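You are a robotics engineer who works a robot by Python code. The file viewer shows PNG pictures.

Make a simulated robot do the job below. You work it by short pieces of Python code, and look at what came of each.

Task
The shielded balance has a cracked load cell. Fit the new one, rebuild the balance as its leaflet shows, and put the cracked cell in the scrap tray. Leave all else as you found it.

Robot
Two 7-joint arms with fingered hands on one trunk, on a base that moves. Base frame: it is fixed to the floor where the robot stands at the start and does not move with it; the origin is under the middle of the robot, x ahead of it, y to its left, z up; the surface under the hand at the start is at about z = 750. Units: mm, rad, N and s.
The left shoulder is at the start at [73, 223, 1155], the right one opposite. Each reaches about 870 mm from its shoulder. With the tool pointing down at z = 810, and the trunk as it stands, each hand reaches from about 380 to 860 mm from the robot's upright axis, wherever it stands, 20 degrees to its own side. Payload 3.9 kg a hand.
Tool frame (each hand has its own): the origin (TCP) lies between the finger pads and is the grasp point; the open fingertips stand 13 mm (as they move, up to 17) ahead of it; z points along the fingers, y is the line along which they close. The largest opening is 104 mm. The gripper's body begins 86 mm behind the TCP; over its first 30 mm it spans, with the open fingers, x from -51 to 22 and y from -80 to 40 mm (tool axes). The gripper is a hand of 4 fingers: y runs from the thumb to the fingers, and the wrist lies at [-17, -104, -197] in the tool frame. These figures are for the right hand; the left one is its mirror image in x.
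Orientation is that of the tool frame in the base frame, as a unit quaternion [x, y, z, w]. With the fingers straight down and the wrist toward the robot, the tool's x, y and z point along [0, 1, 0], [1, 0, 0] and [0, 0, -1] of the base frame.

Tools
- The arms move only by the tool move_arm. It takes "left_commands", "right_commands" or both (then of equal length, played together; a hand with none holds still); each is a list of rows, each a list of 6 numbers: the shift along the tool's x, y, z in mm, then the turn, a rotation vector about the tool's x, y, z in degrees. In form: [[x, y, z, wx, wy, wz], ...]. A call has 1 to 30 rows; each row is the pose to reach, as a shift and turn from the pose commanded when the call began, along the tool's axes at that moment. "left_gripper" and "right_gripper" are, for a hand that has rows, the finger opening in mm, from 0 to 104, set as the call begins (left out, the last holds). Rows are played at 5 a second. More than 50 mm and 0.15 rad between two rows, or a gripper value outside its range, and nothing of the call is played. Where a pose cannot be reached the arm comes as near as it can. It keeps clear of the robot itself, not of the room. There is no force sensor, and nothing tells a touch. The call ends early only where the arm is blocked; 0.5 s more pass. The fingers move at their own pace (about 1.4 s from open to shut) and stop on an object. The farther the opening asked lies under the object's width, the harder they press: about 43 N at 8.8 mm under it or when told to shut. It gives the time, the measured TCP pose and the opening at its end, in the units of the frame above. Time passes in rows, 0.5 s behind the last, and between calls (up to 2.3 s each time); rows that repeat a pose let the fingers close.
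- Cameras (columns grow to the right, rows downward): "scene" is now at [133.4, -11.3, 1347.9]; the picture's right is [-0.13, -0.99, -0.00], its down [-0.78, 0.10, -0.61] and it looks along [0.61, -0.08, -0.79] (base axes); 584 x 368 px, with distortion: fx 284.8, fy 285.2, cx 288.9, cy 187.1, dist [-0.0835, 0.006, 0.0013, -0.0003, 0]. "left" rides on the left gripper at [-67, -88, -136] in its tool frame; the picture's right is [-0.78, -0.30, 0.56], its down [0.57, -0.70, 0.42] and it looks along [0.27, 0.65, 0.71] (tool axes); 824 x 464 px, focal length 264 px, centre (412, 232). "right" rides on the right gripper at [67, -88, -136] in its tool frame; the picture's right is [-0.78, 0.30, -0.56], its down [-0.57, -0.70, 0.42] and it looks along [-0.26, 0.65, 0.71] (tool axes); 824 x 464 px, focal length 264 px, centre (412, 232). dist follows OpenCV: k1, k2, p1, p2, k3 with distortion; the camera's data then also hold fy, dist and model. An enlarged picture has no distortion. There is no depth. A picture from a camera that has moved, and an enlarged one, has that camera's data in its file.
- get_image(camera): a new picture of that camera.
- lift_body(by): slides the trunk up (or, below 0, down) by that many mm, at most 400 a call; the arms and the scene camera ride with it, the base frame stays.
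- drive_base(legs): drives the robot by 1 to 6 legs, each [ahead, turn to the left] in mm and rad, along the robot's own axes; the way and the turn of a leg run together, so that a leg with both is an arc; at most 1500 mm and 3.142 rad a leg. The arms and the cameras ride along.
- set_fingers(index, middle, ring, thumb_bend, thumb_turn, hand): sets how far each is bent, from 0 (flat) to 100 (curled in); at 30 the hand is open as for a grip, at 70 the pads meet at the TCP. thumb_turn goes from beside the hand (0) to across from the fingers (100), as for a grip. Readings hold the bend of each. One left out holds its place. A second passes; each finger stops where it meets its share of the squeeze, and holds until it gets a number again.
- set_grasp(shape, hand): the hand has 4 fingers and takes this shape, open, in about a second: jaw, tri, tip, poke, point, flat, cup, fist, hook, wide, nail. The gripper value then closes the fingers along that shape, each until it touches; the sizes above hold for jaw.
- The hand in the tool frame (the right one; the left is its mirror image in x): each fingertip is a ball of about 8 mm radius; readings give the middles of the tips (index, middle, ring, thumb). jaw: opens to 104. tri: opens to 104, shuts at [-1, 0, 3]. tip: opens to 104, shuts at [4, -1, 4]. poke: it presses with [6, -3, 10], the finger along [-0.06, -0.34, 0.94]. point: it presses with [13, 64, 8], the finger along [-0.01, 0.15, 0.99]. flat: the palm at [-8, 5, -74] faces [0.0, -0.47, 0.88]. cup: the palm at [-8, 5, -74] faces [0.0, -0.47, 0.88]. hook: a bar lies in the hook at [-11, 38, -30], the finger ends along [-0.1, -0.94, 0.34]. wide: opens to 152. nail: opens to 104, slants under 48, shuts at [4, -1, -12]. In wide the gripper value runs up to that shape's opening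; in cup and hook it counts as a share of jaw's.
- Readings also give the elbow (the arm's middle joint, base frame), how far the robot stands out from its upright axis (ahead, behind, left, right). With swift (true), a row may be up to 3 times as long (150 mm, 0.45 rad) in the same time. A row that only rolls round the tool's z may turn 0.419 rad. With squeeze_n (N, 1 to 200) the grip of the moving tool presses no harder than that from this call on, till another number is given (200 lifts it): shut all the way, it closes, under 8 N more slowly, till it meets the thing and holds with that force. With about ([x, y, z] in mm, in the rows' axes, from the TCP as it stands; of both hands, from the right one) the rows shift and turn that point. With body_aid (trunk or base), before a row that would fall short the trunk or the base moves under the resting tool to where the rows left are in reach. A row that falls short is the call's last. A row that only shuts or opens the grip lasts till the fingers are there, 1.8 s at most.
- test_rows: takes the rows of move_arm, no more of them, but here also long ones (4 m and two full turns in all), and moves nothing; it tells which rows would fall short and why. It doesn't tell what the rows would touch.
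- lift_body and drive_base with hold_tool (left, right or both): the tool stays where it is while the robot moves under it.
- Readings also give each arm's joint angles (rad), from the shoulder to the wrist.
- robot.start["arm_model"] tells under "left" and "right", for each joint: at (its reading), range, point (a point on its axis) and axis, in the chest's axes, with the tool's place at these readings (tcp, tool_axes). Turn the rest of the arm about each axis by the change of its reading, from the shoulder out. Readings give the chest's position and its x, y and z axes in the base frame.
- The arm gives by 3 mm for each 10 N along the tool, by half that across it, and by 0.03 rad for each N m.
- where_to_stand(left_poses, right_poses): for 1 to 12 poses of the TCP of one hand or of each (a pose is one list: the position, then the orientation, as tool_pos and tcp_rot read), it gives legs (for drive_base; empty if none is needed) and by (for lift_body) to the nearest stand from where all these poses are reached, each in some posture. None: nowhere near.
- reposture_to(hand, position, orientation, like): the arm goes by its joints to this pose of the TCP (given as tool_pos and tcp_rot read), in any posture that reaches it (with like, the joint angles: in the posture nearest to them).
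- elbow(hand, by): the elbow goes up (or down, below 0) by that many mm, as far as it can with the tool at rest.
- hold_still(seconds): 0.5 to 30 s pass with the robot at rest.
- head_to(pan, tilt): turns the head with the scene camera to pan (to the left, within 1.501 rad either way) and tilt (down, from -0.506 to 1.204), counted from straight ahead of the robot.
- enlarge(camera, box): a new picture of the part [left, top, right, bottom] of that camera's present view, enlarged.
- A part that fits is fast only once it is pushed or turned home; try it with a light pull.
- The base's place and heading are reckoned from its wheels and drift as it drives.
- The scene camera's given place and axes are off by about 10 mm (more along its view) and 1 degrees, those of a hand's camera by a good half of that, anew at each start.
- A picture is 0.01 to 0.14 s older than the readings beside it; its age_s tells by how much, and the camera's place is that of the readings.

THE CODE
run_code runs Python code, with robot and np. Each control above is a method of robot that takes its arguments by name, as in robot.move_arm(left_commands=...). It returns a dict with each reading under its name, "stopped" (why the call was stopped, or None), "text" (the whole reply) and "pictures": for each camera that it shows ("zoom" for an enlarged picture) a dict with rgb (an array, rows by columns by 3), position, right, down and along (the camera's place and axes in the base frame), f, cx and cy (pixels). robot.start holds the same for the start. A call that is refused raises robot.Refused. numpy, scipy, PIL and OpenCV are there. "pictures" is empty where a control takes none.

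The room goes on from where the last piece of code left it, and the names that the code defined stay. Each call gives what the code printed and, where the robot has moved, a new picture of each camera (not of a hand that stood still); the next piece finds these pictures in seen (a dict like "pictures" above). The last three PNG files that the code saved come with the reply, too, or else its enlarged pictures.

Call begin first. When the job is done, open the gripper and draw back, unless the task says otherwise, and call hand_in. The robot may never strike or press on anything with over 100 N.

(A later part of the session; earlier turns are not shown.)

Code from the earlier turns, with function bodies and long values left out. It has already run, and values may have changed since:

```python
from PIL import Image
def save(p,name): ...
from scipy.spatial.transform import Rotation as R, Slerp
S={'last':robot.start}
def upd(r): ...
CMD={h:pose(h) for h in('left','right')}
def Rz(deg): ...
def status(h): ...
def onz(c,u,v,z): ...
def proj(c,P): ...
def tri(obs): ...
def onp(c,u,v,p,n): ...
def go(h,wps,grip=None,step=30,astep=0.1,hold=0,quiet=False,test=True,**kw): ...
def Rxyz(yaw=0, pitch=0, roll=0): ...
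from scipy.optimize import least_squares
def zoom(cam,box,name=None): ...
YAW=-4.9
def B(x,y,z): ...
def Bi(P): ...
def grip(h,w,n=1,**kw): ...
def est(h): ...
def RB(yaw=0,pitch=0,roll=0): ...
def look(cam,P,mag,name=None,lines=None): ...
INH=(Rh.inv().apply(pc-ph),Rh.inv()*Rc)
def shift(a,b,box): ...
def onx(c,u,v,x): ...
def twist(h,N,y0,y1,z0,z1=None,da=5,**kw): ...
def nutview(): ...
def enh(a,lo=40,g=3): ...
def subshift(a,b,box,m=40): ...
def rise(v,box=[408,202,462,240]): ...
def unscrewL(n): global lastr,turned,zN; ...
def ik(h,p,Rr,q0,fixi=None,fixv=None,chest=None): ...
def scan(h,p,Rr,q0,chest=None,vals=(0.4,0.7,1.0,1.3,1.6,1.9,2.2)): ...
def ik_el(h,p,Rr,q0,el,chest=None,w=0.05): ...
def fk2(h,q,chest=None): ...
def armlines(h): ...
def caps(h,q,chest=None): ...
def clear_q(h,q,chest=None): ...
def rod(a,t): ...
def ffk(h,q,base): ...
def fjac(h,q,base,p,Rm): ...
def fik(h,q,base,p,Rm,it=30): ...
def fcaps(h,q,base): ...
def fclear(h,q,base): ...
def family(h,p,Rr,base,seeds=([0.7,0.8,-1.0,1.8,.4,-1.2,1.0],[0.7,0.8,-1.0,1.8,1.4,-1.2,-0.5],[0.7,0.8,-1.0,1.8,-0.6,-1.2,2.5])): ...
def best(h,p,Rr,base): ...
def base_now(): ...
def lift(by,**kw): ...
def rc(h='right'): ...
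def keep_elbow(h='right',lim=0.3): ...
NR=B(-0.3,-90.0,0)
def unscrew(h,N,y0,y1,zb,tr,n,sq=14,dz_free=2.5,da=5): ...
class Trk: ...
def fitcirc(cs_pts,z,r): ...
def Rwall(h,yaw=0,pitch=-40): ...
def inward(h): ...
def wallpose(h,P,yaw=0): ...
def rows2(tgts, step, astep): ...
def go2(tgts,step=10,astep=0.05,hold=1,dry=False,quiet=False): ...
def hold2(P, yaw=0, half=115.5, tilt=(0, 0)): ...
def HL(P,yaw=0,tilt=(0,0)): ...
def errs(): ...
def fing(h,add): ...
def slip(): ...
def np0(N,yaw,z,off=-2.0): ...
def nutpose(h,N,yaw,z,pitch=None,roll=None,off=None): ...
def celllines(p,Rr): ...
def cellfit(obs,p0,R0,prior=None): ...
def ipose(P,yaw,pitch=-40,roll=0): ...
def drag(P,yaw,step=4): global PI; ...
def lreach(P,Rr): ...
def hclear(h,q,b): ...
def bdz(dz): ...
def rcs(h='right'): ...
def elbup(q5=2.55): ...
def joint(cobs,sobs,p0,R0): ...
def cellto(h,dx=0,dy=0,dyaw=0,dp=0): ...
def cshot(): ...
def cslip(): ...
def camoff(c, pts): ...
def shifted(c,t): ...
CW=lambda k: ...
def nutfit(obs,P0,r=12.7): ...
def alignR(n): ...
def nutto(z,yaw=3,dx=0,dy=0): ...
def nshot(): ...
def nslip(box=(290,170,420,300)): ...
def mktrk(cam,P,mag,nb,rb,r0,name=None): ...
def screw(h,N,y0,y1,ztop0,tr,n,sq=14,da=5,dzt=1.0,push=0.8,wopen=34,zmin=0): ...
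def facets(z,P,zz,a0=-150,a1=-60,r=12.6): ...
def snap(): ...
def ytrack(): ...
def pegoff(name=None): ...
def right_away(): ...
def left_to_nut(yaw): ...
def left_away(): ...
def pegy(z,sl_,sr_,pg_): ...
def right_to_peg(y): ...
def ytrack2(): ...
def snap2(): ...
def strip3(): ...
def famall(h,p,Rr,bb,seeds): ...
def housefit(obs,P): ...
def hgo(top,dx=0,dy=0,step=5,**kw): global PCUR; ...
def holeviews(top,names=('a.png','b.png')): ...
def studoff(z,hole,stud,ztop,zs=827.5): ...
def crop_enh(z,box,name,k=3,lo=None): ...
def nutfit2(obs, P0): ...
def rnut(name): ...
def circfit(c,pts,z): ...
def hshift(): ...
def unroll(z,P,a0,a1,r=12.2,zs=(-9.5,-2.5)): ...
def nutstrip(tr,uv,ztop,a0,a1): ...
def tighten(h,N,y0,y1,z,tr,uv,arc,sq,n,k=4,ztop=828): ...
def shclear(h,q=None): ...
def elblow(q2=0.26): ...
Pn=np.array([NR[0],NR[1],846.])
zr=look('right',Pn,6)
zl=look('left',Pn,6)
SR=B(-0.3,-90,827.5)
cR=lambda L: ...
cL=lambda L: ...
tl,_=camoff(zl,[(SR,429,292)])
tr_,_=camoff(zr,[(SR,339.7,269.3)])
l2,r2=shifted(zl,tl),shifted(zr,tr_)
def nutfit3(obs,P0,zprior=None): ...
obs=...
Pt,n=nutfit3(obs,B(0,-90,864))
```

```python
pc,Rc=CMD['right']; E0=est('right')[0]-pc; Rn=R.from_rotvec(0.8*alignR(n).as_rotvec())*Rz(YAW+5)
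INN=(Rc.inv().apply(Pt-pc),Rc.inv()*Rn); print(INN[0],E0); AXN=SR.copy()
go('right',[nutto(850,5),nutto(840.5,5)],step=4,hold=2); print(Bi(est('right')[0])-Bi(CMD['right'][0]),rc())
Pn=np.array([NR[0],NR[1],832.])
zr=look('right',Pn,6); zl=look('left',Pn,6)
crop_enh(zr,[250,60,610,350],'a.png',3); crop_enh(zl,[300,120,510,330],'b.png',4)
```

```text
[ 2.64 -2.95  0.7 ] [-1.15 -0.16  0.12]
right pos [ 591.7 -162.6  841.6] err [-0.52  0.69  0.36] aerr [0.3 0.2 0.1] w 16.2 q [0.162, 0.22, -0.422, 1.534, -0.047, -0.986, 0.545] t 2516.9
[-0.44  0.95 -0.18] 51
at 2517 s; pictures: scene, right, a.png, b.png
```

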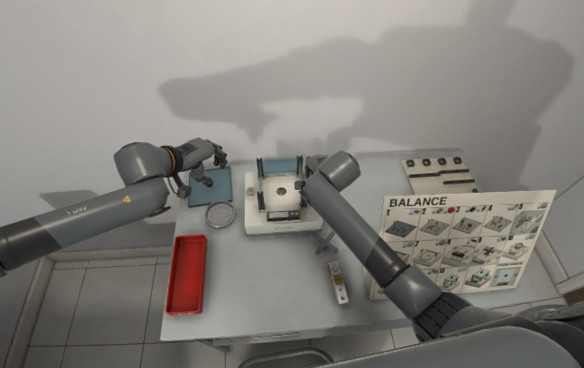

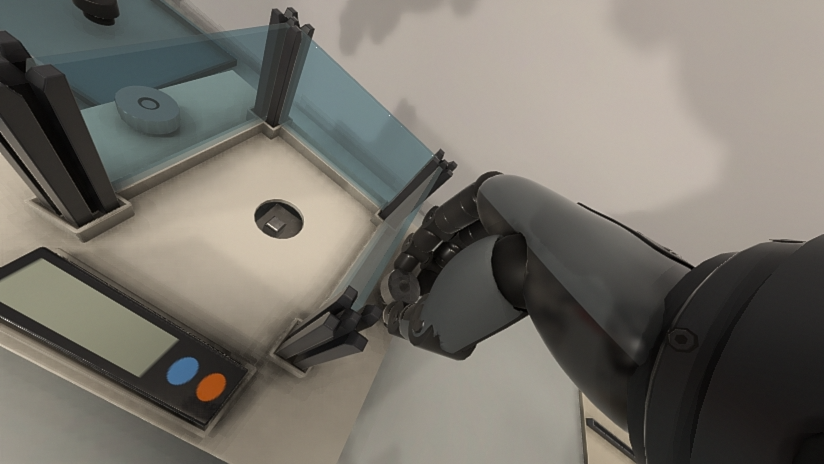

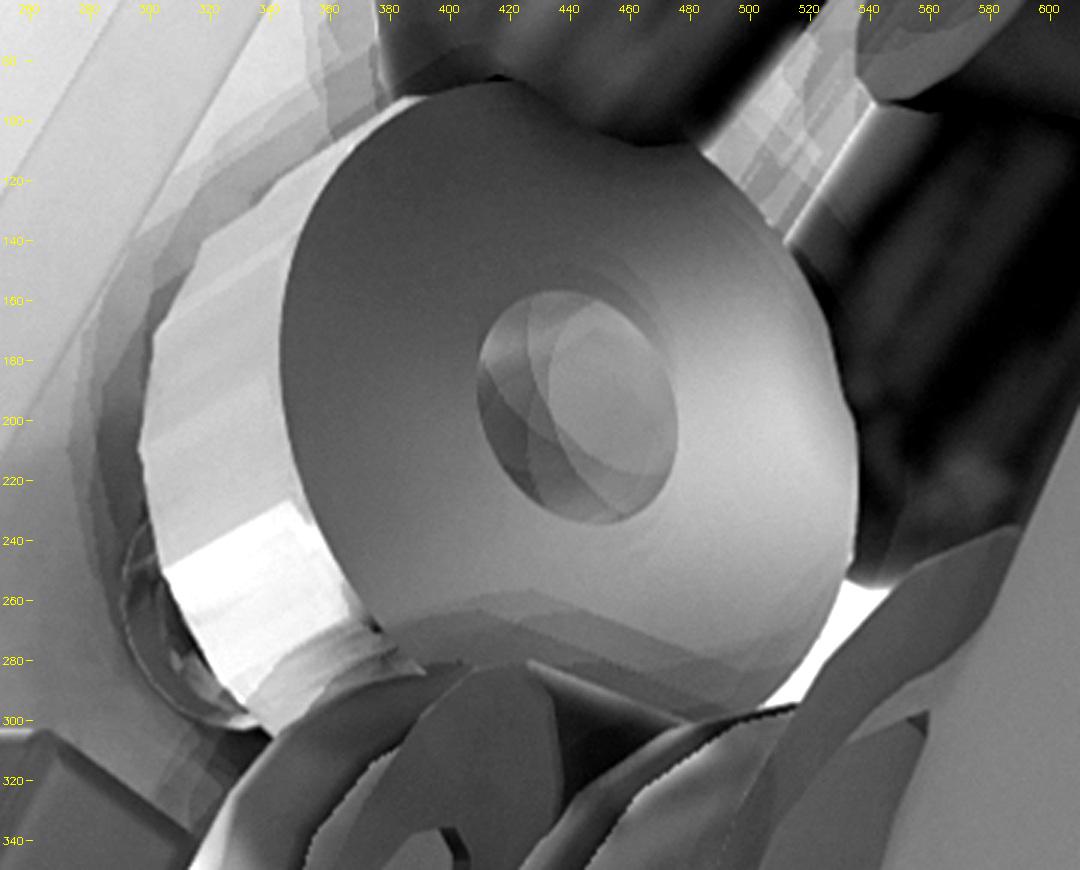

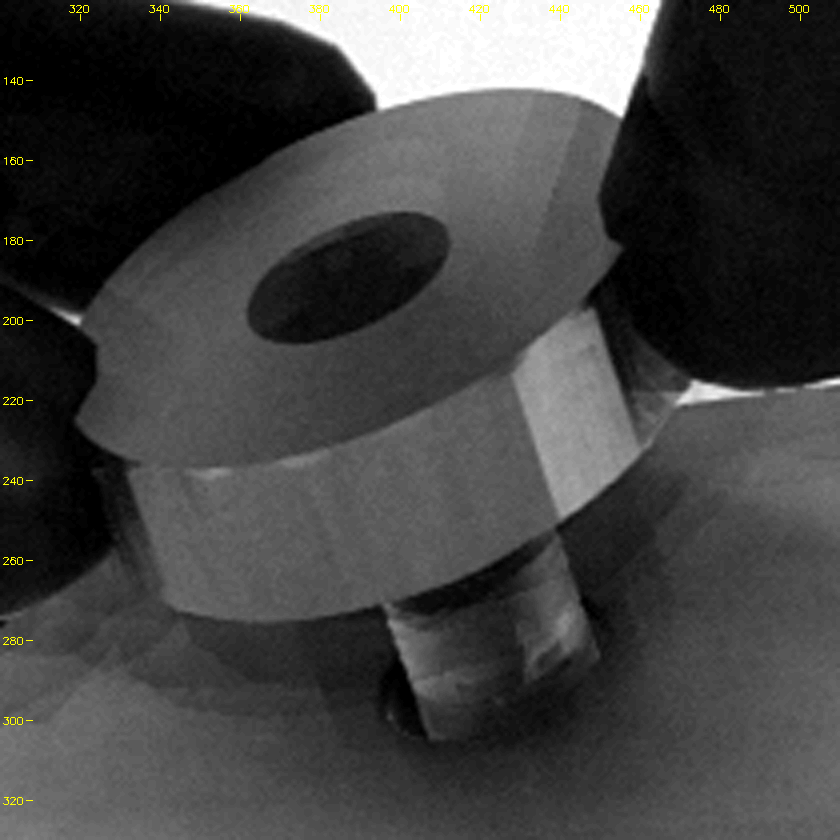

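```python
Hh,rh=circfit(r2,cR([(20,695),(135,810),(55,780),(45,615),(100,590),(185,785)]),816); print(Bi(Hh),rh)
Hn,rn=circfit(zr,cR([(122,590),(222,728),(135,660),(170,705),(143,530)]),816); print(Bi(Hn),rn)
pts=np.array([onz(zr,u,v,816) for u,v in cR([(122,590),(222,728),(135,660),(170,705),(143,530)])]); s=least_squares(lambda x:np.linalg.norm(pts[:,:2]-x,axis=1)-rh,Hn[:2]); Hn=np.r_[s.x,816]
r3=shifted(zr,Hn-Hh); tl,_=camoff(zl,[(SR,409,235.7)]); l3=shifted(zl,tl); print(Hn-Hh,tl)
t=tri([(r3,442.7,195.7),(l3,387.3,189.5)]); print((Bi(t[0])-Bi(SR)).round(1),t[1])
for zt in (840,841): print(zt,(Bi(onz(r3,442.7,195.7,zt))-Bi(SR)).round(1),(Bi(onz(l3,387.3,189.5,zt))-Bi(SR)).round(1))
```

```text
[ -1.02 -88.86 816.  ] 4.860737541158896
[ -0.81 -87.77 816.  ] 4.627076374995283
[0.52 0.88 0.  ] [ 1.17 -1.45  2.41]
[ 0.5  0.7 12.7] [0.07 0.07]
840 [ 0.6  0.7 12.5] [ 0.7  0.4 12.5]
841 [-0.1  1.  13.5] [ 0.   1.6 13.5]
at 2517 s; pictures: none, as the robot has not moved
```

```python
def nshot(): return zoom('right',[355,255,450,309])
nref=nshot(); save(nref,'c.png'); NBX=(370,200,530,340)
NDX,NDY=-0.5,-0.7
for z_ in (839,837.5,836,834.5,833,832,831):
    go('right',[nutto(z_,5,NDX,NDY)],step=0.75,hold=1,quiet=True); e=(Bi(est('right')[0])-Bi(CMD['right'][0])).round(1); s=nslip(NBX); print(z_,e,s,S['right_width'],rc())
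    if abs(s[0])+abs(s[1])>10: break
zl=look('left',Pn,6); crop_enh(zl,[300,120,510,330],'b.png',3); save(nshot(),'a.png')
```

```text
839 [-2.3 -0.5  0.7] (0, 0, 1.0) 16.2 50
837.5 [-0.8 -0.4  1. ] (0, 0, 1.0) 16.2 49
836 [-1.6  0.4 -0.7] (0, -1, 0.95) 16.2 49
834.5 [-1.1 -0.1 -1.4] (4, -11, 0.83) 15.0 50
at 2520 s; pictures: scene, right, c.png, b.png, a.png
```

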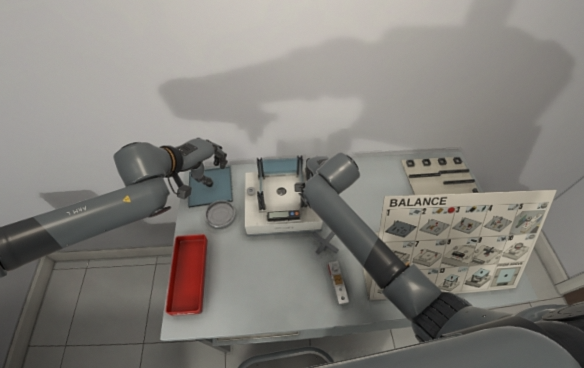

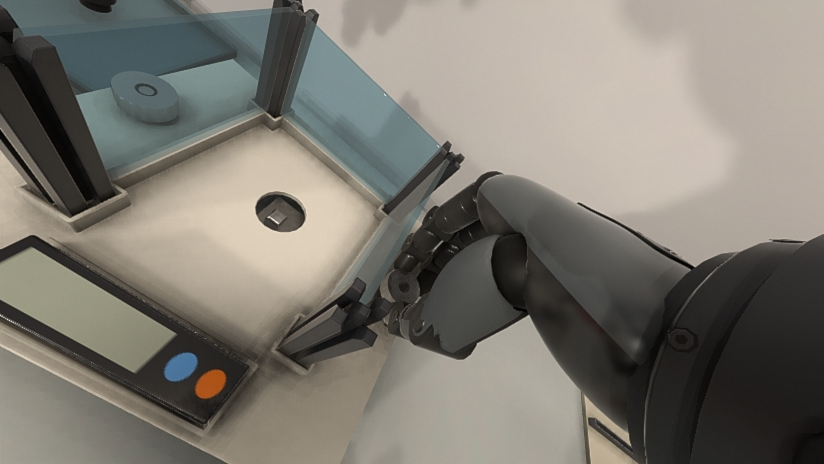

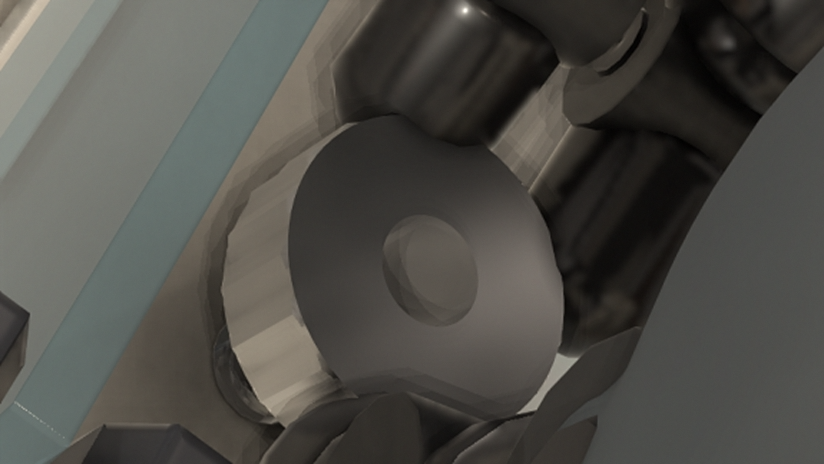

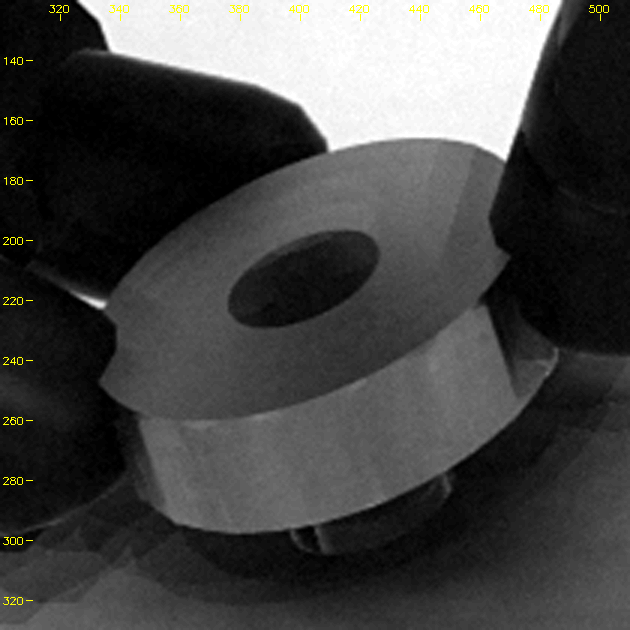

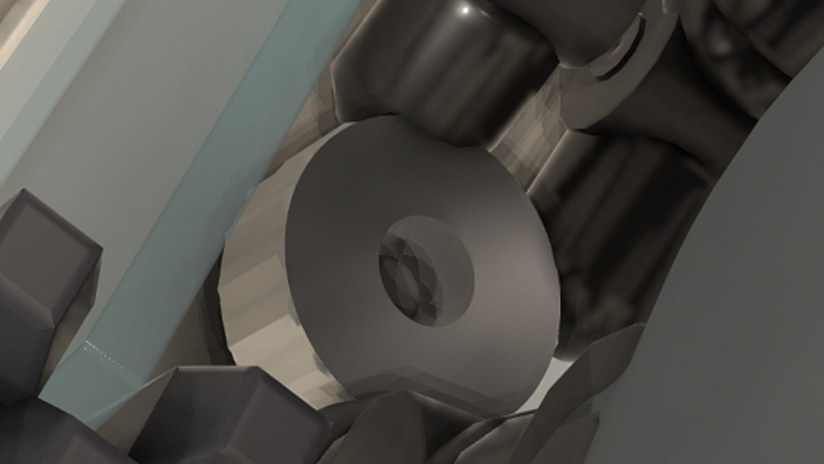

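```python
status('right'); status('left')
z=look('left',Pn,6,'a.png')
```

```text
right pos [ 590.1 -164.1  834.2] err [-1.57 -0.15 -1.04] aerr [-0.4  0.3  0.1] w 15.0 q [0.162, 0.218, -0.426, 1.513, -0.058, -0.97, 0.55] t 2520.3
left pos [595.1 101.8 948.6] err [-4.9  1.8 -1.4] aerr [ 0.1 -0.3 -0.1] w 33.9 q [0.771, 1.045, -1.269, 1.833, 0.548, -0.429, 0.717] t 2520.3
at 2520 s; pictures: a.png
```

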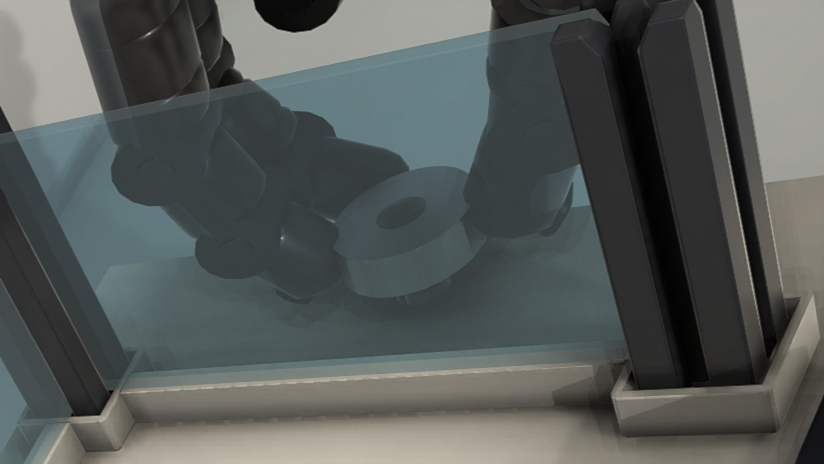

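```python
print(INN,AXN,NR,Pn,NDX,NDY, CMD['right'])
print(nutpose('right',NR,5,834), nutto(834.5,5,NDX,NDY))
```

```text
(array([ 2.64, -2.95,  0.7 ]), Rotation.from_matrix(array([[-0.  ,  1.  ,  0.01],
                            [ 1.  ,  0.  ,  0.03],
                            [ 0.03,  0.01, -1.  ]]))) [ 589.28 -160.65  827.5 ] [ 589.28 -160.65    0.  ] [ 589.28 -160.65  832.  ] -0.5 -0.7 (array([ 591.67, -163.95,  835.24]), Rotation.from_matrix(array([[-0.  ,  1.  ,  0.03],
                            [ 1.  ,  0.  ,  0.01],
                            [ 0.01,  0.03, -1.  ]])))
(array([ 590.78, -160.65,  834.  ]), Rotation.from_matrix(array([[-0.  ,  1.  ,  0.03],
                            [ 1.  ,  0.  ,  0.03],
                            [ 0.03,  0.03, -1.  ]]))) (array([ 591.67, -163.95,  835.24]), Rotation.from_matrix(array([[-0.  ,  1.  ,  0.03],
                            [ 1.  ,  0.  ,  0.01],
                            [ 0.01,  0.03, -1.  ]])))
at 2520 s; pictures: none, as the robot has not moved
```

```python
z0=look('left',Pn,6)
go('right',nutto(833.3,5,NDX,NDY),hold=1); z1=look('left',Pn,6)
go('right',nutto(832.2,5,NDX,NDY),hold=1); z2=look('left',Pn,6)
hb=[365,185,440,240]
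print(subshift(z0,z1,hb,15),subshift(z0,z2,hb,15), proj(z0,np.array(Pn)+[0,0,1])-proj(z0,Pn))
Image.fromarray(np.vstack([z0['rgb'][120:340,250:600],z2['rgb'][120:340,250:600]])).resize((1050,1320)).save('a.png')
nshot();Image.fromarray(nshot()['rgb']).save('b.png')
```

```text
right pos [ 590.4 -164.   833.8] err [-1.27 -0.05 -0.24] aerr [-0.4  0.2  0.1] w 16.3 q [0.162, 0.216, -0.428, 1.51, -0.059, -0.969, 0.55] t 2521.2
right pos [ 590.2 -164.2  833. ] err [-1.47 -0.25  0.06] aerr [-0.4  0.2  0.1] w 17.1 q [0.162, 0.216, -0.428, 1.51, -0.059, -0.967, 0.55] t 2521.9
[-0.95  1.02  0.98] [1.23 1.91 0.98] [-1.33 -3.84]
at 2522 s; pictures: scene, a.png, b.png
```

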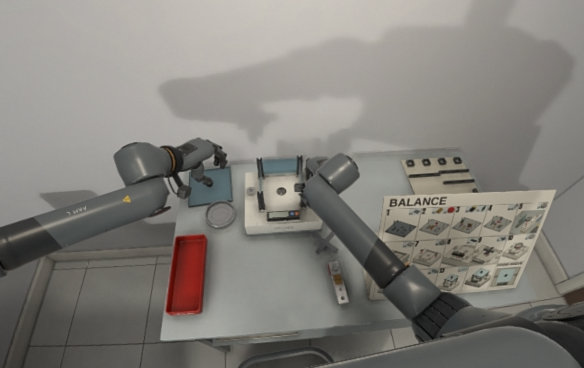

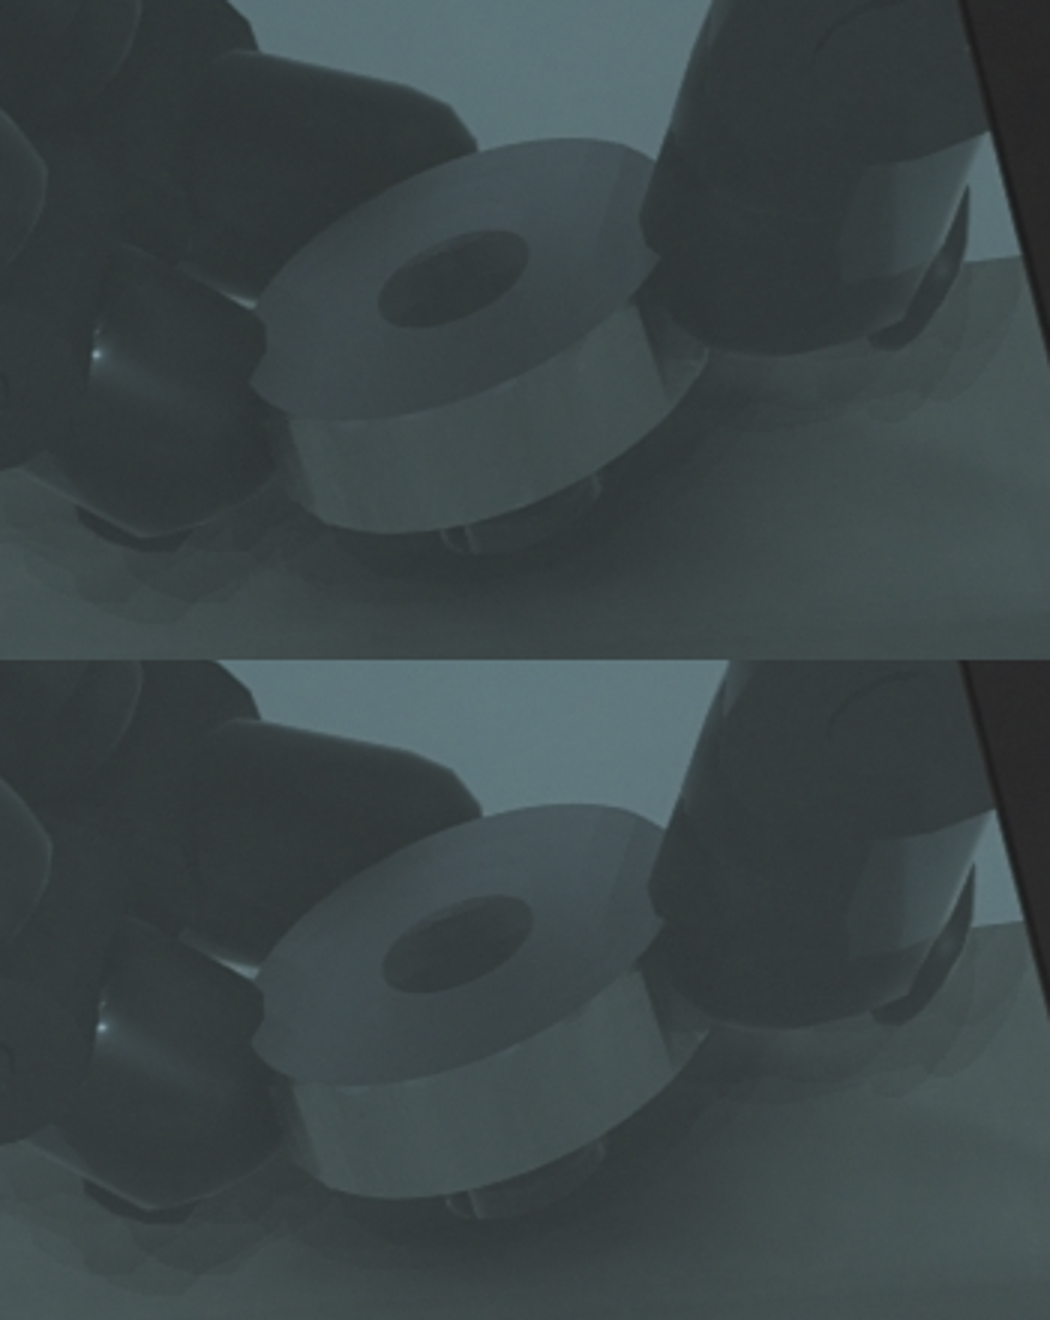

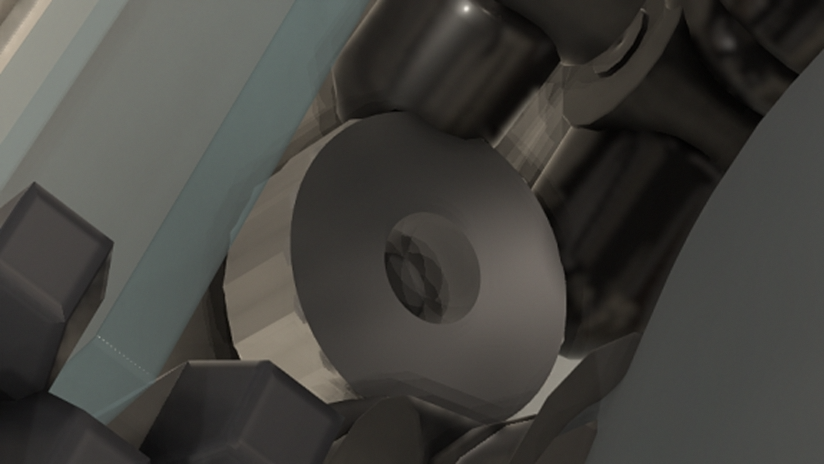

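```python
go('right',[nutto(832.0,y,NDX,NDY) for y in (1,-3,-7,-11,-15)],hold=1,astep=0.14); print(rc())
grip('right',33)
go('right',nutpose('right',NR,-15,833.5),hold=1)
twist('right',NR,-15,9,833.5,hold=1); print(rc())
tr=mktrk('left',Pn,6,[368,190,435,236],[630,385,815,440],0,'a.png')
Image.fromarray(nshot()['rgb']).save('b.png')
```

```text
right pos [ 589.5 -164.8  832.7] err [-1.08 -0.   -0.04] aerr [-0.  0. -0.] w 17.8 q [0.199, 0.209, -0.517, 1.452, -0.278, -1.108, 1.031] t 2523.3
67
right pos [ 589.4 -160.8  831.3] err [-1.29  0.36 -2.2 ] aerr [-0.3  0.2 -0. ] w 35.2 q [0.192, 0.204, -0.518, 1.454, -0.288, -1.098, 1.042] t 2525.2
32
at 2527 s; pictures: scene, right, a.png, b.png
```

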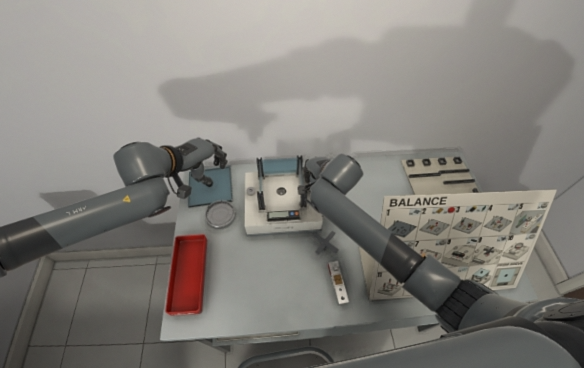

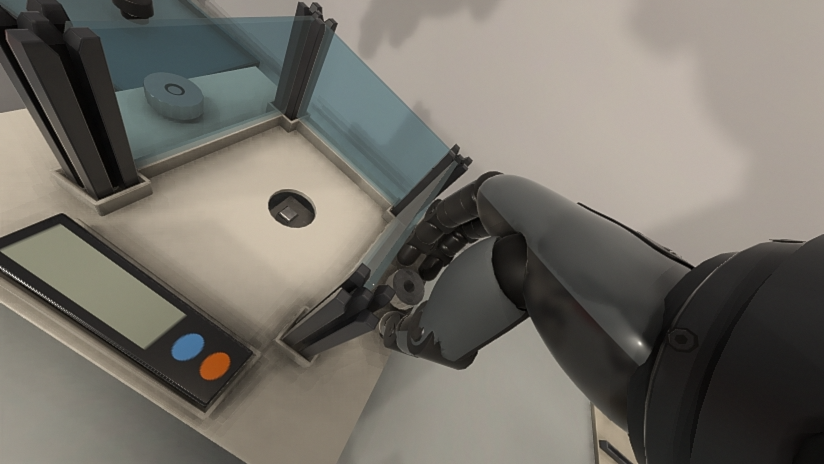

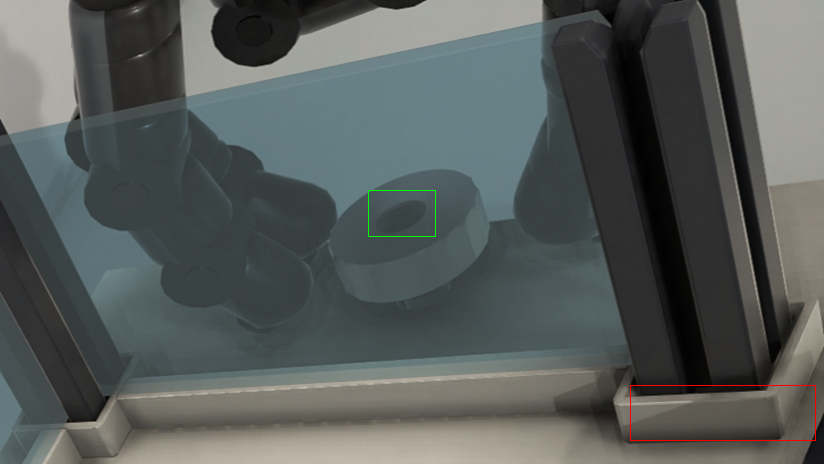

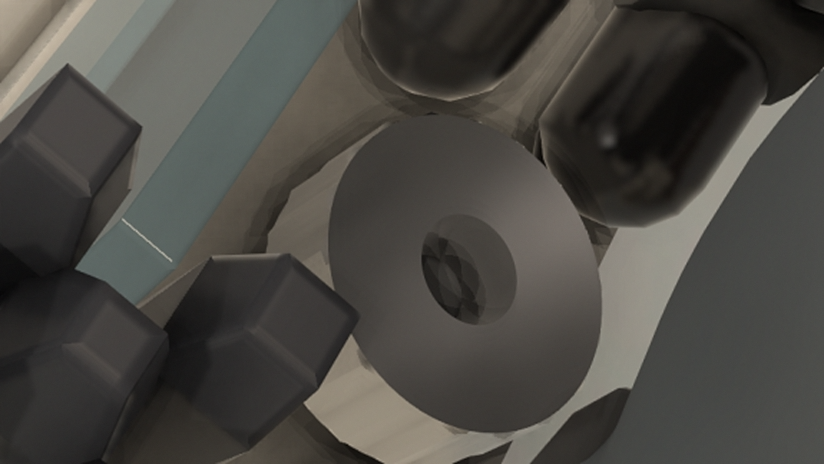

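```python
U={'turned':20,'last':0}
screw('right',NR,9,-17,833,tr,6,sq=14,dzt=0.9,push=0.5,wopen=33,zmin=830.8)
Image.fromarray(tr.v['rgb']).save('a.png'); status('right')
```

```text
46 (-0.04, 1.0) 21.1 18.7 | rc 29 72 (-0.12, 1.0) 21.8 18.4 | rc 29 98 (-0.2, 1.0) 19.6 17.0 | rc 30 124 (-0.28, 1.0) 18.4 15.6 | rc 32 150 (-0.36, 1.0) 18.4 16.9 | rc 29 176 (-0.44, 1.0) 19.1 17.8 | rc 29 right pos [ 589.9 -160.5  833.5] err [-0.88  0.04 -0.04] aerr [-0.1 -0.   0.2] w 32.9 q [0.208, 0.405, -0.585, 1.548, 0.077, -0.909, 0.658] t 2560.2
at 2560 s; pictures: scene, a.png
```

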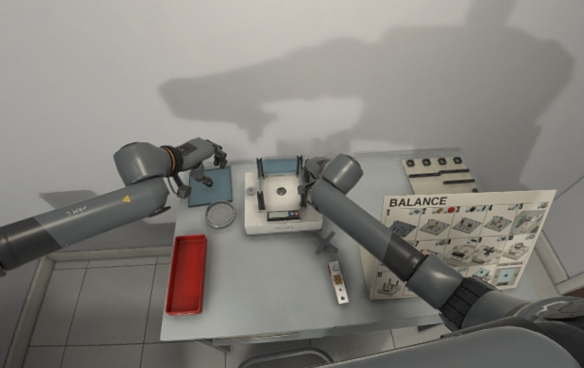

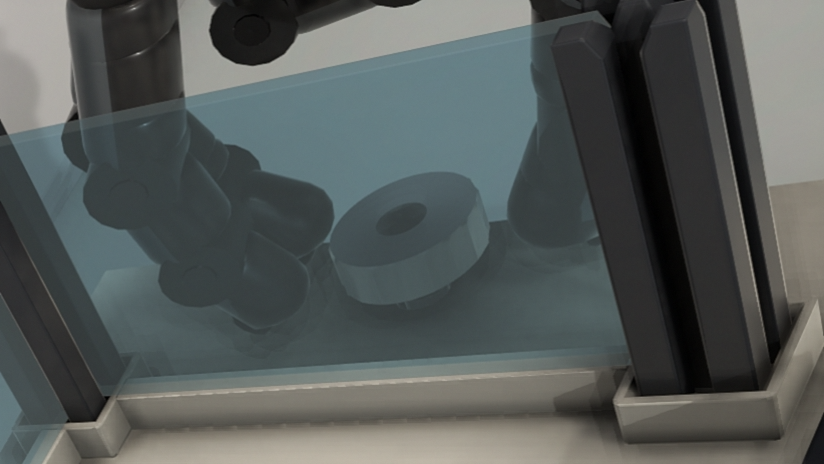

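```python
screw('right',NR,9,-17,833,tr,20,sq=14,dzt=0.8,push=0.4,wopen=33,zmin=830.8)
Image.fromarray(tr.v['rgb']).save('a.png'); status('right')
```

```text
202 (-0.52, 1.0) 18.2 17.2 | rc 30 228 (-0.6, 1.0) 21.3 18.0 | rc 28 254 (-0.68, 1.0) 17.3 15.8 | rc 30 280 (-0.92, 1.0) 17.4 14.7 | rc 31 306 (-0.84, 1.0) 18.8 16.6 | rc 29 332 (-0.92, 0.99) 18.8 17.5 | rc 29 358 (-1.0, 1.0) 16.2 13.1 | rc 30 384 (-1.08, 1.0) 18.7 17.4 | rc 29 410 (-1.16, 0.99) 17.2 14.6 | rc 30 436 (-1.24, 0.99) 19.7 17.1 | rc 31 462 (-1.32, 0.99) 20.4 17.0 | rc 29 488 (-1.4, 0.99) 18.6 16.9 | rc 27 514 (-1.48, 0.99) 18.4 16.6 | rc 30 540 (-1.56, 0.99) 17.0 15.2 | rc 28 566 (-1.72, 0.99) 18.3 14.4 | rc 30 592 (-1.8, 0.99) 18.2 16.7 | rc 31 618 (-1.88, 0.99) 20.4 18.0 | rc 28 644 (-1.88, 0.99) 17.2 17.7 | rc 28 670 (-1.96, 0.99) 19.4 17.3 | rc 28 696 (-1.96, 0.99) 18.4 16.5 | rc 30 right pos [ 590.2 -161.1  830.3] err [-0.58 -0.56 -1.54] aerr [-0.1 -0.3  0. ] w 32.4 q [0.206, 0.396, -0.583, 1.532, 0.065, -0.895, 0.661] t 2671.9
at 2672 s; pictures: scene, right, a.png
```

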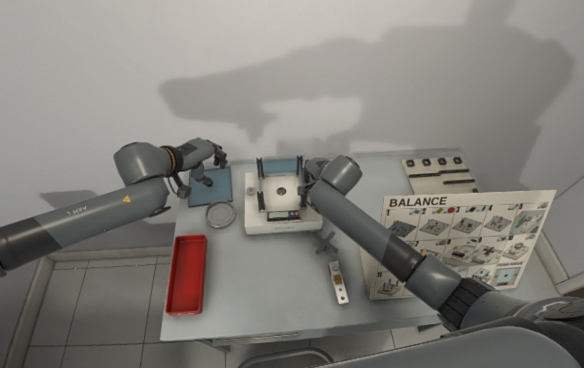

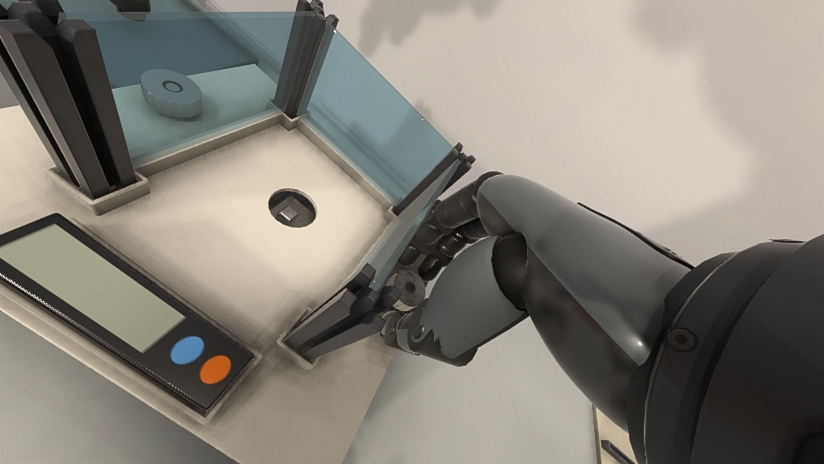

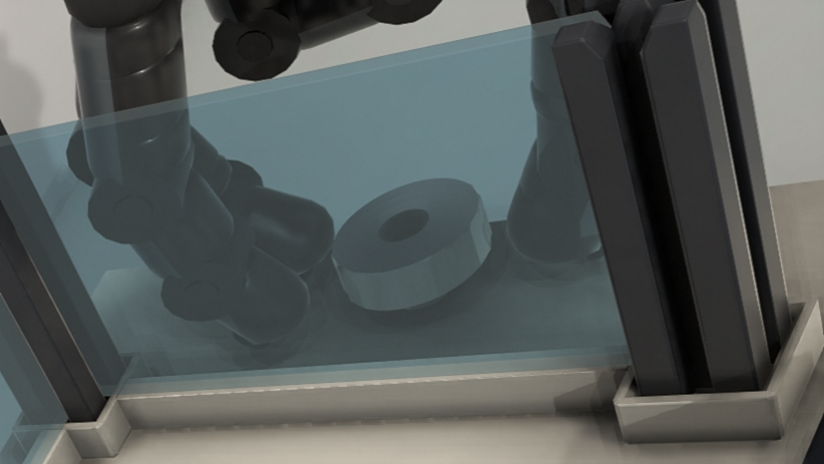

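```python
screw('right',NR,9,-17,833,tr,20,sq=14,dzt=0.9,push=0.3,wopen=33,zmin=831)
Image.fromarray(tr.v['rgb']).save('a.png'); status('right')
```

```text
722 (-2.2, 0.99) 16.1 15.1 | rc 29 748 (-2.2, 0.99) 17.4 17.2 | rc 29 774 (-2.28, 0.99) 18.0 15.7 | rc 27 800 (-2.52, 0.99) 19.2 17.5 | rc 27 826 (-2.44, 0.99) 20.1 16.9 | rc 28 852 (-2.52, 0.99) 18.4 16.6 | rc 28 878 (-2.6, 0.99) 18.0 15.4 | rc 29 904 (-2.68, 0.99) 19.6 17.7 | rc 31 930 (-2.76, 0.98) 18.1 13.9 | rc 28 956 (-2.84, 0.99) 19.1 17.3 | rc 27 982 (-2.84, 0.99) 16.8 14.6 | rc 28 1008 (-2.92, 0.99) 18.4 16.1 | rc 28 1034 (-3.08, 0.98) 17.0 17.0 | rc 28 1060 (-3.0, 0.98) 19.4 16.3 | rc 30 1086 (-3.24, 0.98) 18.3 16.7 | rc 28 1112 (-3.16, 0.98) 18.3 17.6 | rc 28 1138 (-3.32, 0.98) 20.4 16.2 | rc 29 1164 (-3.32, 0.98) 19.4 19.0 | rc 29 1190 (-3.48, 0.97) 19.3 17.5 | rc 29 1216 (-3.56, 0.97) 18.5 14.8 | rc 29 right pos [ 590.2 -163.3  830.6] err [-0.58 -2.76 -0.4 ] aerr [-0.2  0.2 -0.2] w 36.3 q [0.208, 0.401, -0.583, 1.531, 0.07, -0.899, 0.661] t 2786.1
at 2786 s; pictures: scene, right, a.png
```

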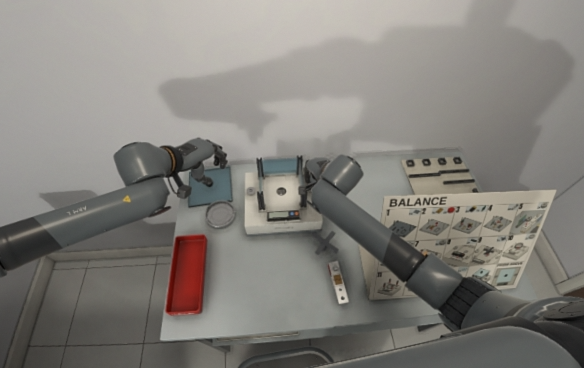

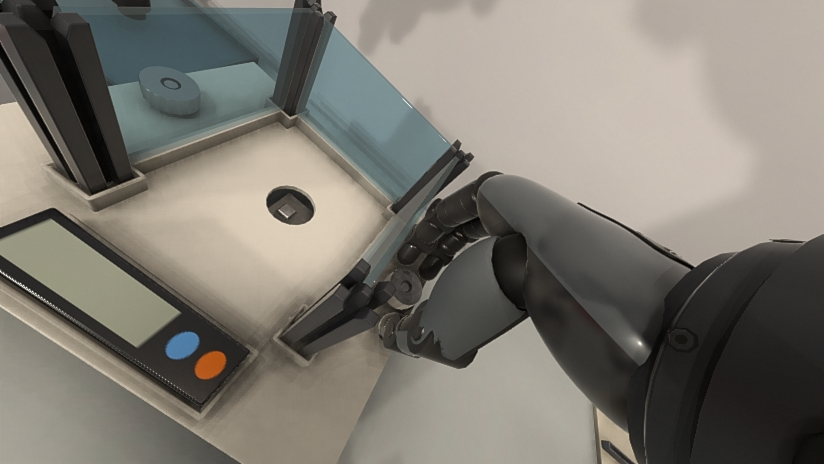

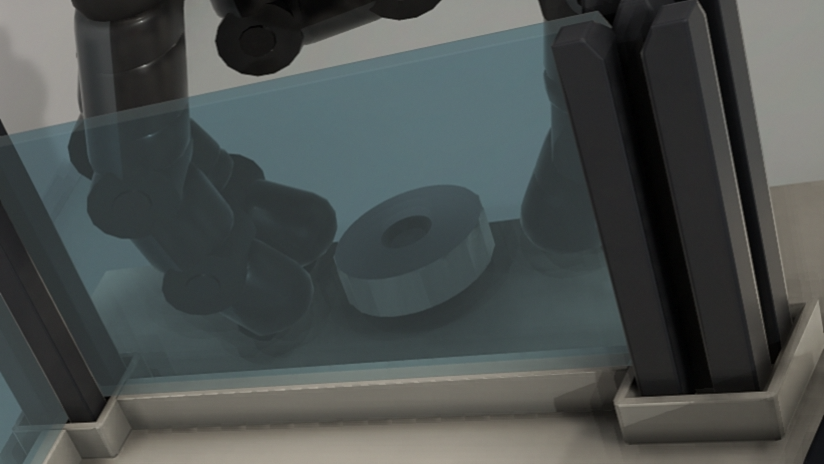

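```python
tr=mktrk('left',Pn,6,[365,180,470,225],[630,385,815,440],-3.56,'b.png')
screw('right',NR,9,-17,833,tr,16,sq=14,dzt=0.9,push=0.3,wopen=33,zmin=830.8)
Image.fromarray(tr.v['rgb']).save('a.png'); status('right')
```

```text
1242 (-3.68, 1.0) 20.1 16.2 | rc 28 1268 (-3.76, 1.0) 18.8 16.4 | rc 27 1294 (-3.92, 1.0) 17.2 16.2 | rc 27 1320 (-3.92, 1.0) 18.3 15.8 | rc 29 1346 (-4.08, 1.0) 16.2 15.7 | rc 28 1372 (-4.0, 1.0) 13.8 13.7 | rc 28 1398 (-4.24, 1.0) 18.0 15.8 | rc 28 1424 (-4.24, 1.0) 18.3 16.4 | rc 27 1450 (-4.32, 1.0) 17.5 15.2 | rc 26 1476 (-4.4, 1.0) 15.5 14.2 | rc 30 1502 (-4.48, 1.0) 17.3 15.7 | rc 29 1528 (-4.56, 1.0) 17.9 16.9 | rc 29 1554 (-4.64, 1.0) 16.4 14.1 | rc 30 1580 (-4.8, 1.0) 19.8 15.9 | rc 28 1606 (-4.72, 1.0) 17.7 15.8 | rc 28 1632 (-4.88, 1.0) 19.1 15.2 | rc 29 right pos [ 591.3 -161.4  829.4] err [ 0.52 -0.86 -1.4 ] aerr [-0.4  0.1  0. ] w 36.4 q [0.215, 0.398, -0.588, 1.524, 0.07, -0.899, 0.665] t 2879.3
at 2879 s; pictures: scene, b.png, a.png
```

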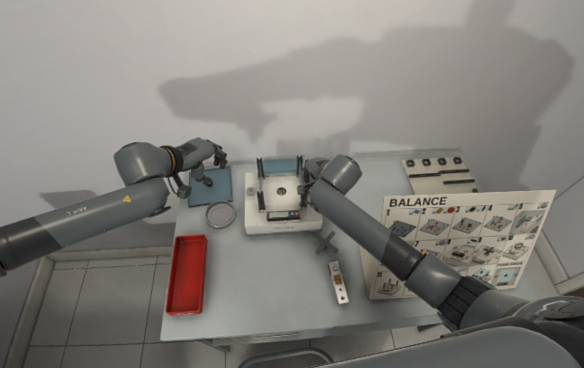

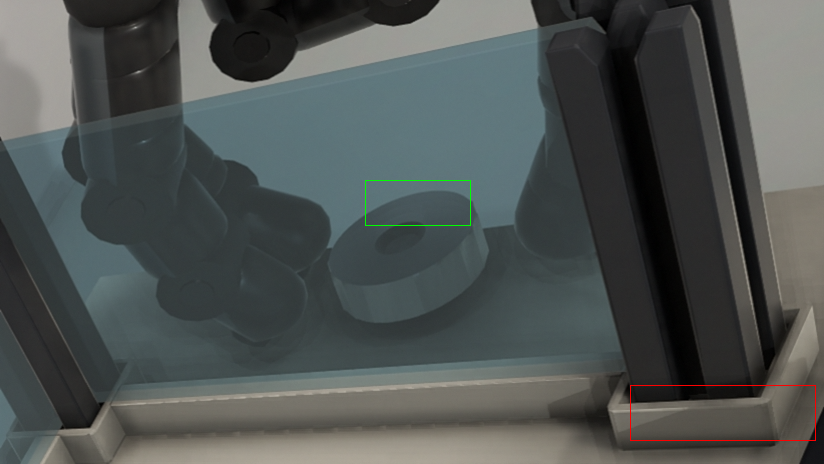

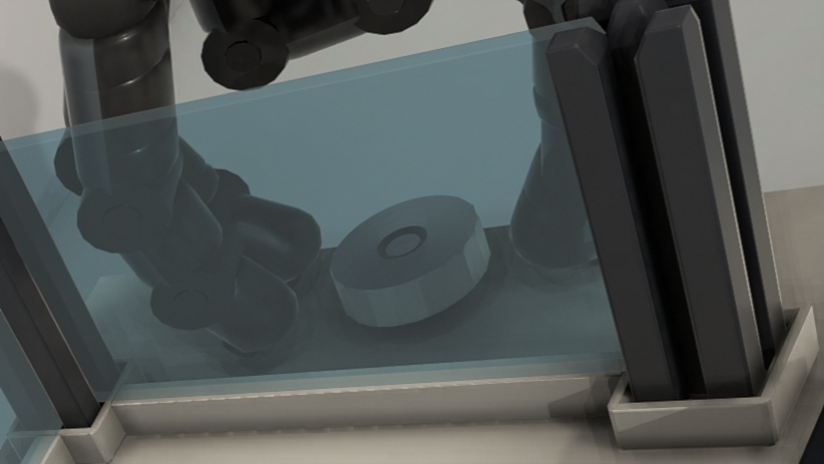

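```python
im=tighten('right',NR,9,-17,830.7,tr,(402,242),(60,160),sq=20,n=4)
Image.fromarray(im).save('b.png'); print(tr()); Image.fromarray(tr.v['rgb']).save('a.png'); status('right')
```

```text
12.8 rc 28 13.0 rc 25 16.0 rc 26 11.3 rc 29 (-4.88, 1.0)
right pos [ 592.8 -163.1  830. ] err [ 2.02 -2.56 -1.  ] aerr [-0.3  0.2  0. ] w 31.7 q [0.215, 0.4, -0.581, 1.524, 0.08, -0.899, 0.653] t 2909.0
at 2909 s; pictures: scene, right, b.png, a.png
```

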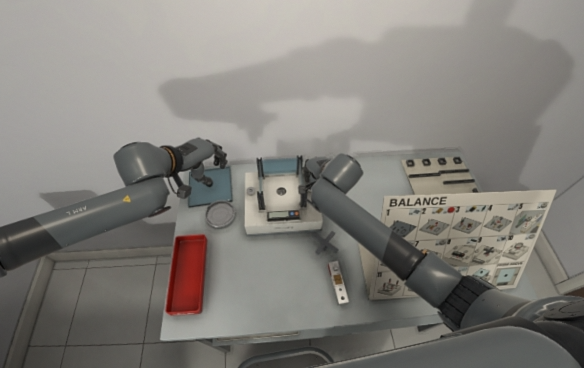

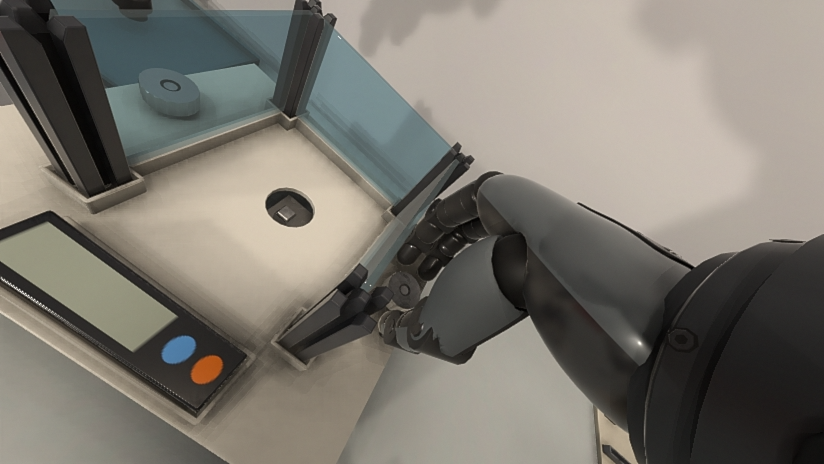

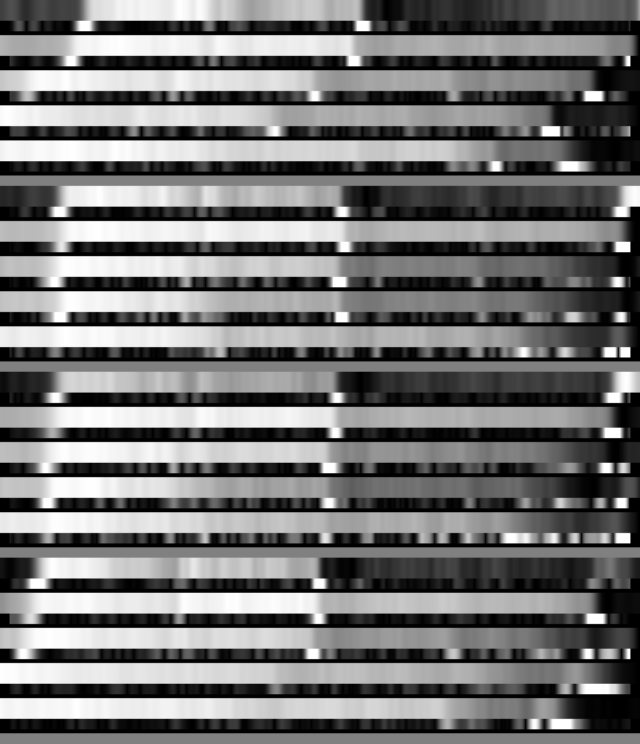

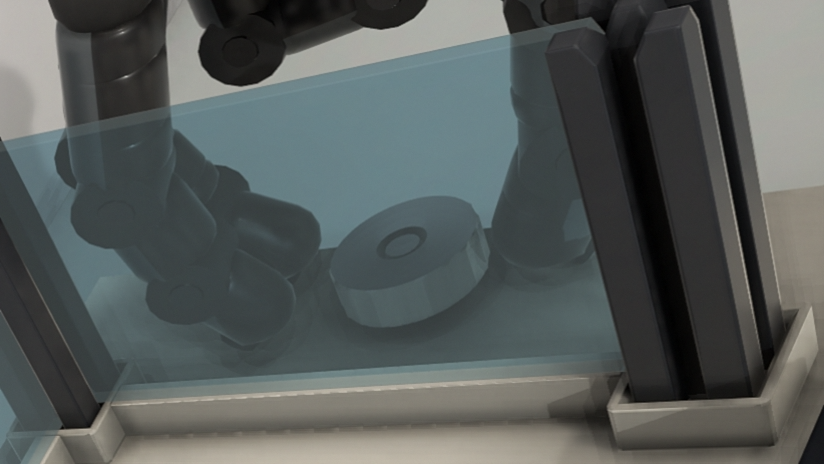

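```python
im=tighten('right',NR,9,-17,830.7,tr,(402,242),(60,160),sq=28,n=5)
Image.fromarray(im).save('b.png'); print(tr()); Image.fromarray(tr.v['rgb']).save('a.png'); status('right')
```

```text
9.4 rc 29 10.5 rc 28 9.7 rc 26 11.2 rc 26 12.7 rc 28 (-4.8, 1.0)
right pos [ 591.7 -161.7  829.5] err [ 0.92 -1.16 -1.5 ] aerr [-0.2  0.2  0.2] w 33.5 q [0.216, 0.408, -0.588, 1.527, 0.086, -0.899, 0.66] t 2949.6
at 2950 s; pictures: scene, b.png, a.png
```

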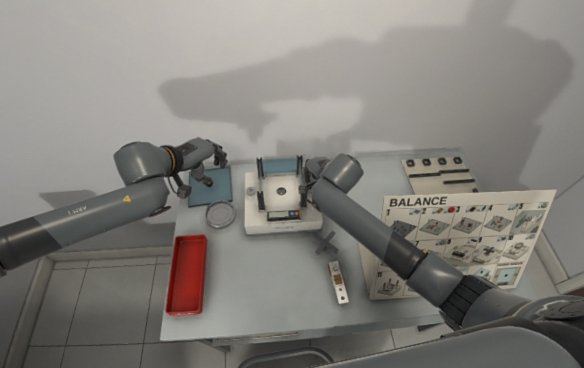

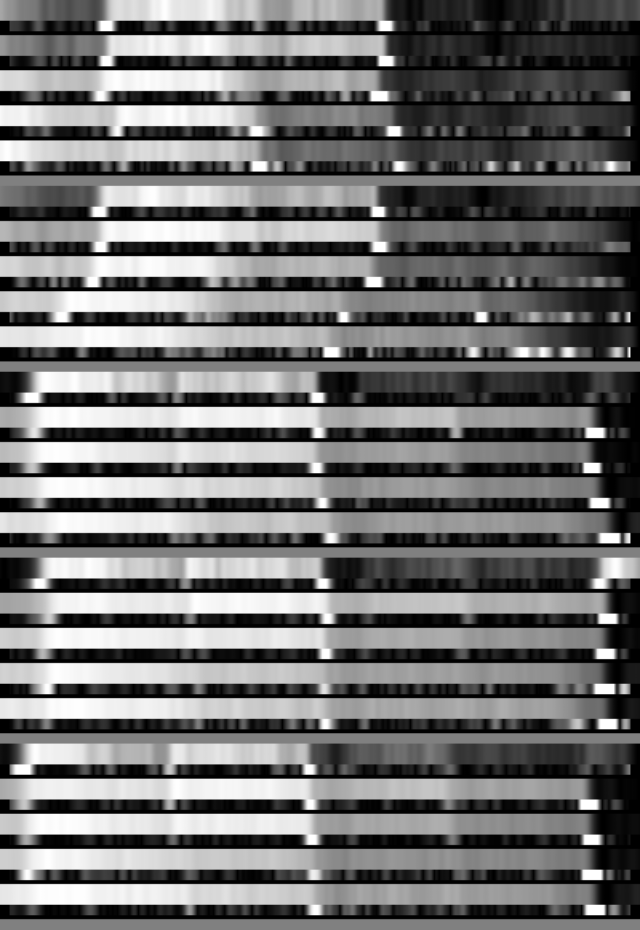

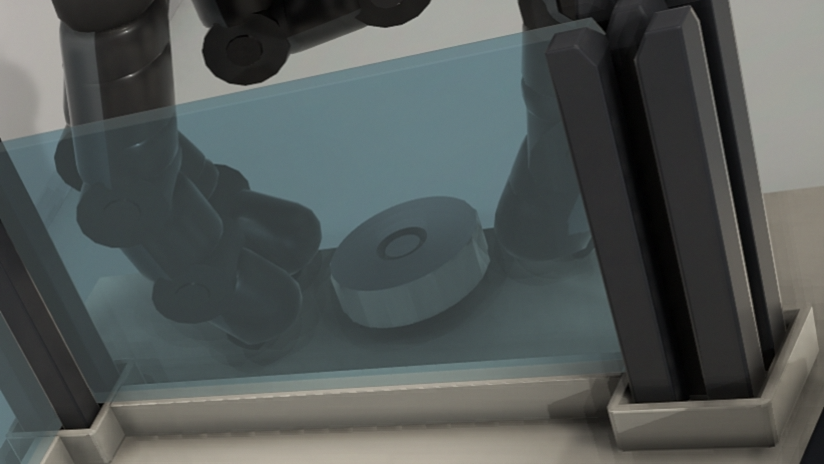

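```python
twist('right',NR,9,0,831.5,hold=1)
p,R_=nutpose('right',NR,0,831.5)
go('right',[(p+[0,0,15],R_),(p+[0,-6,45],R_),(p+[0,-15,105],R_)],step=15); print(rc())
print(INH[0],INH[1].as_rotvec(degrees=True))
```

```text
right pos [ 594.  -177.6  935.2] err [ 3.22 -1.82 -1.3 ] aerr [-0.2  0.4  0.1] w 32.3 q [0.232, 0.412, -0.478, 1.787, 0.066, -1.237, 0.723] t 2952.5
56
[28.19 -0.72  7.02] [-125.66 -128.04   -6.13]
at 2952 s; pictures: scene, right
```

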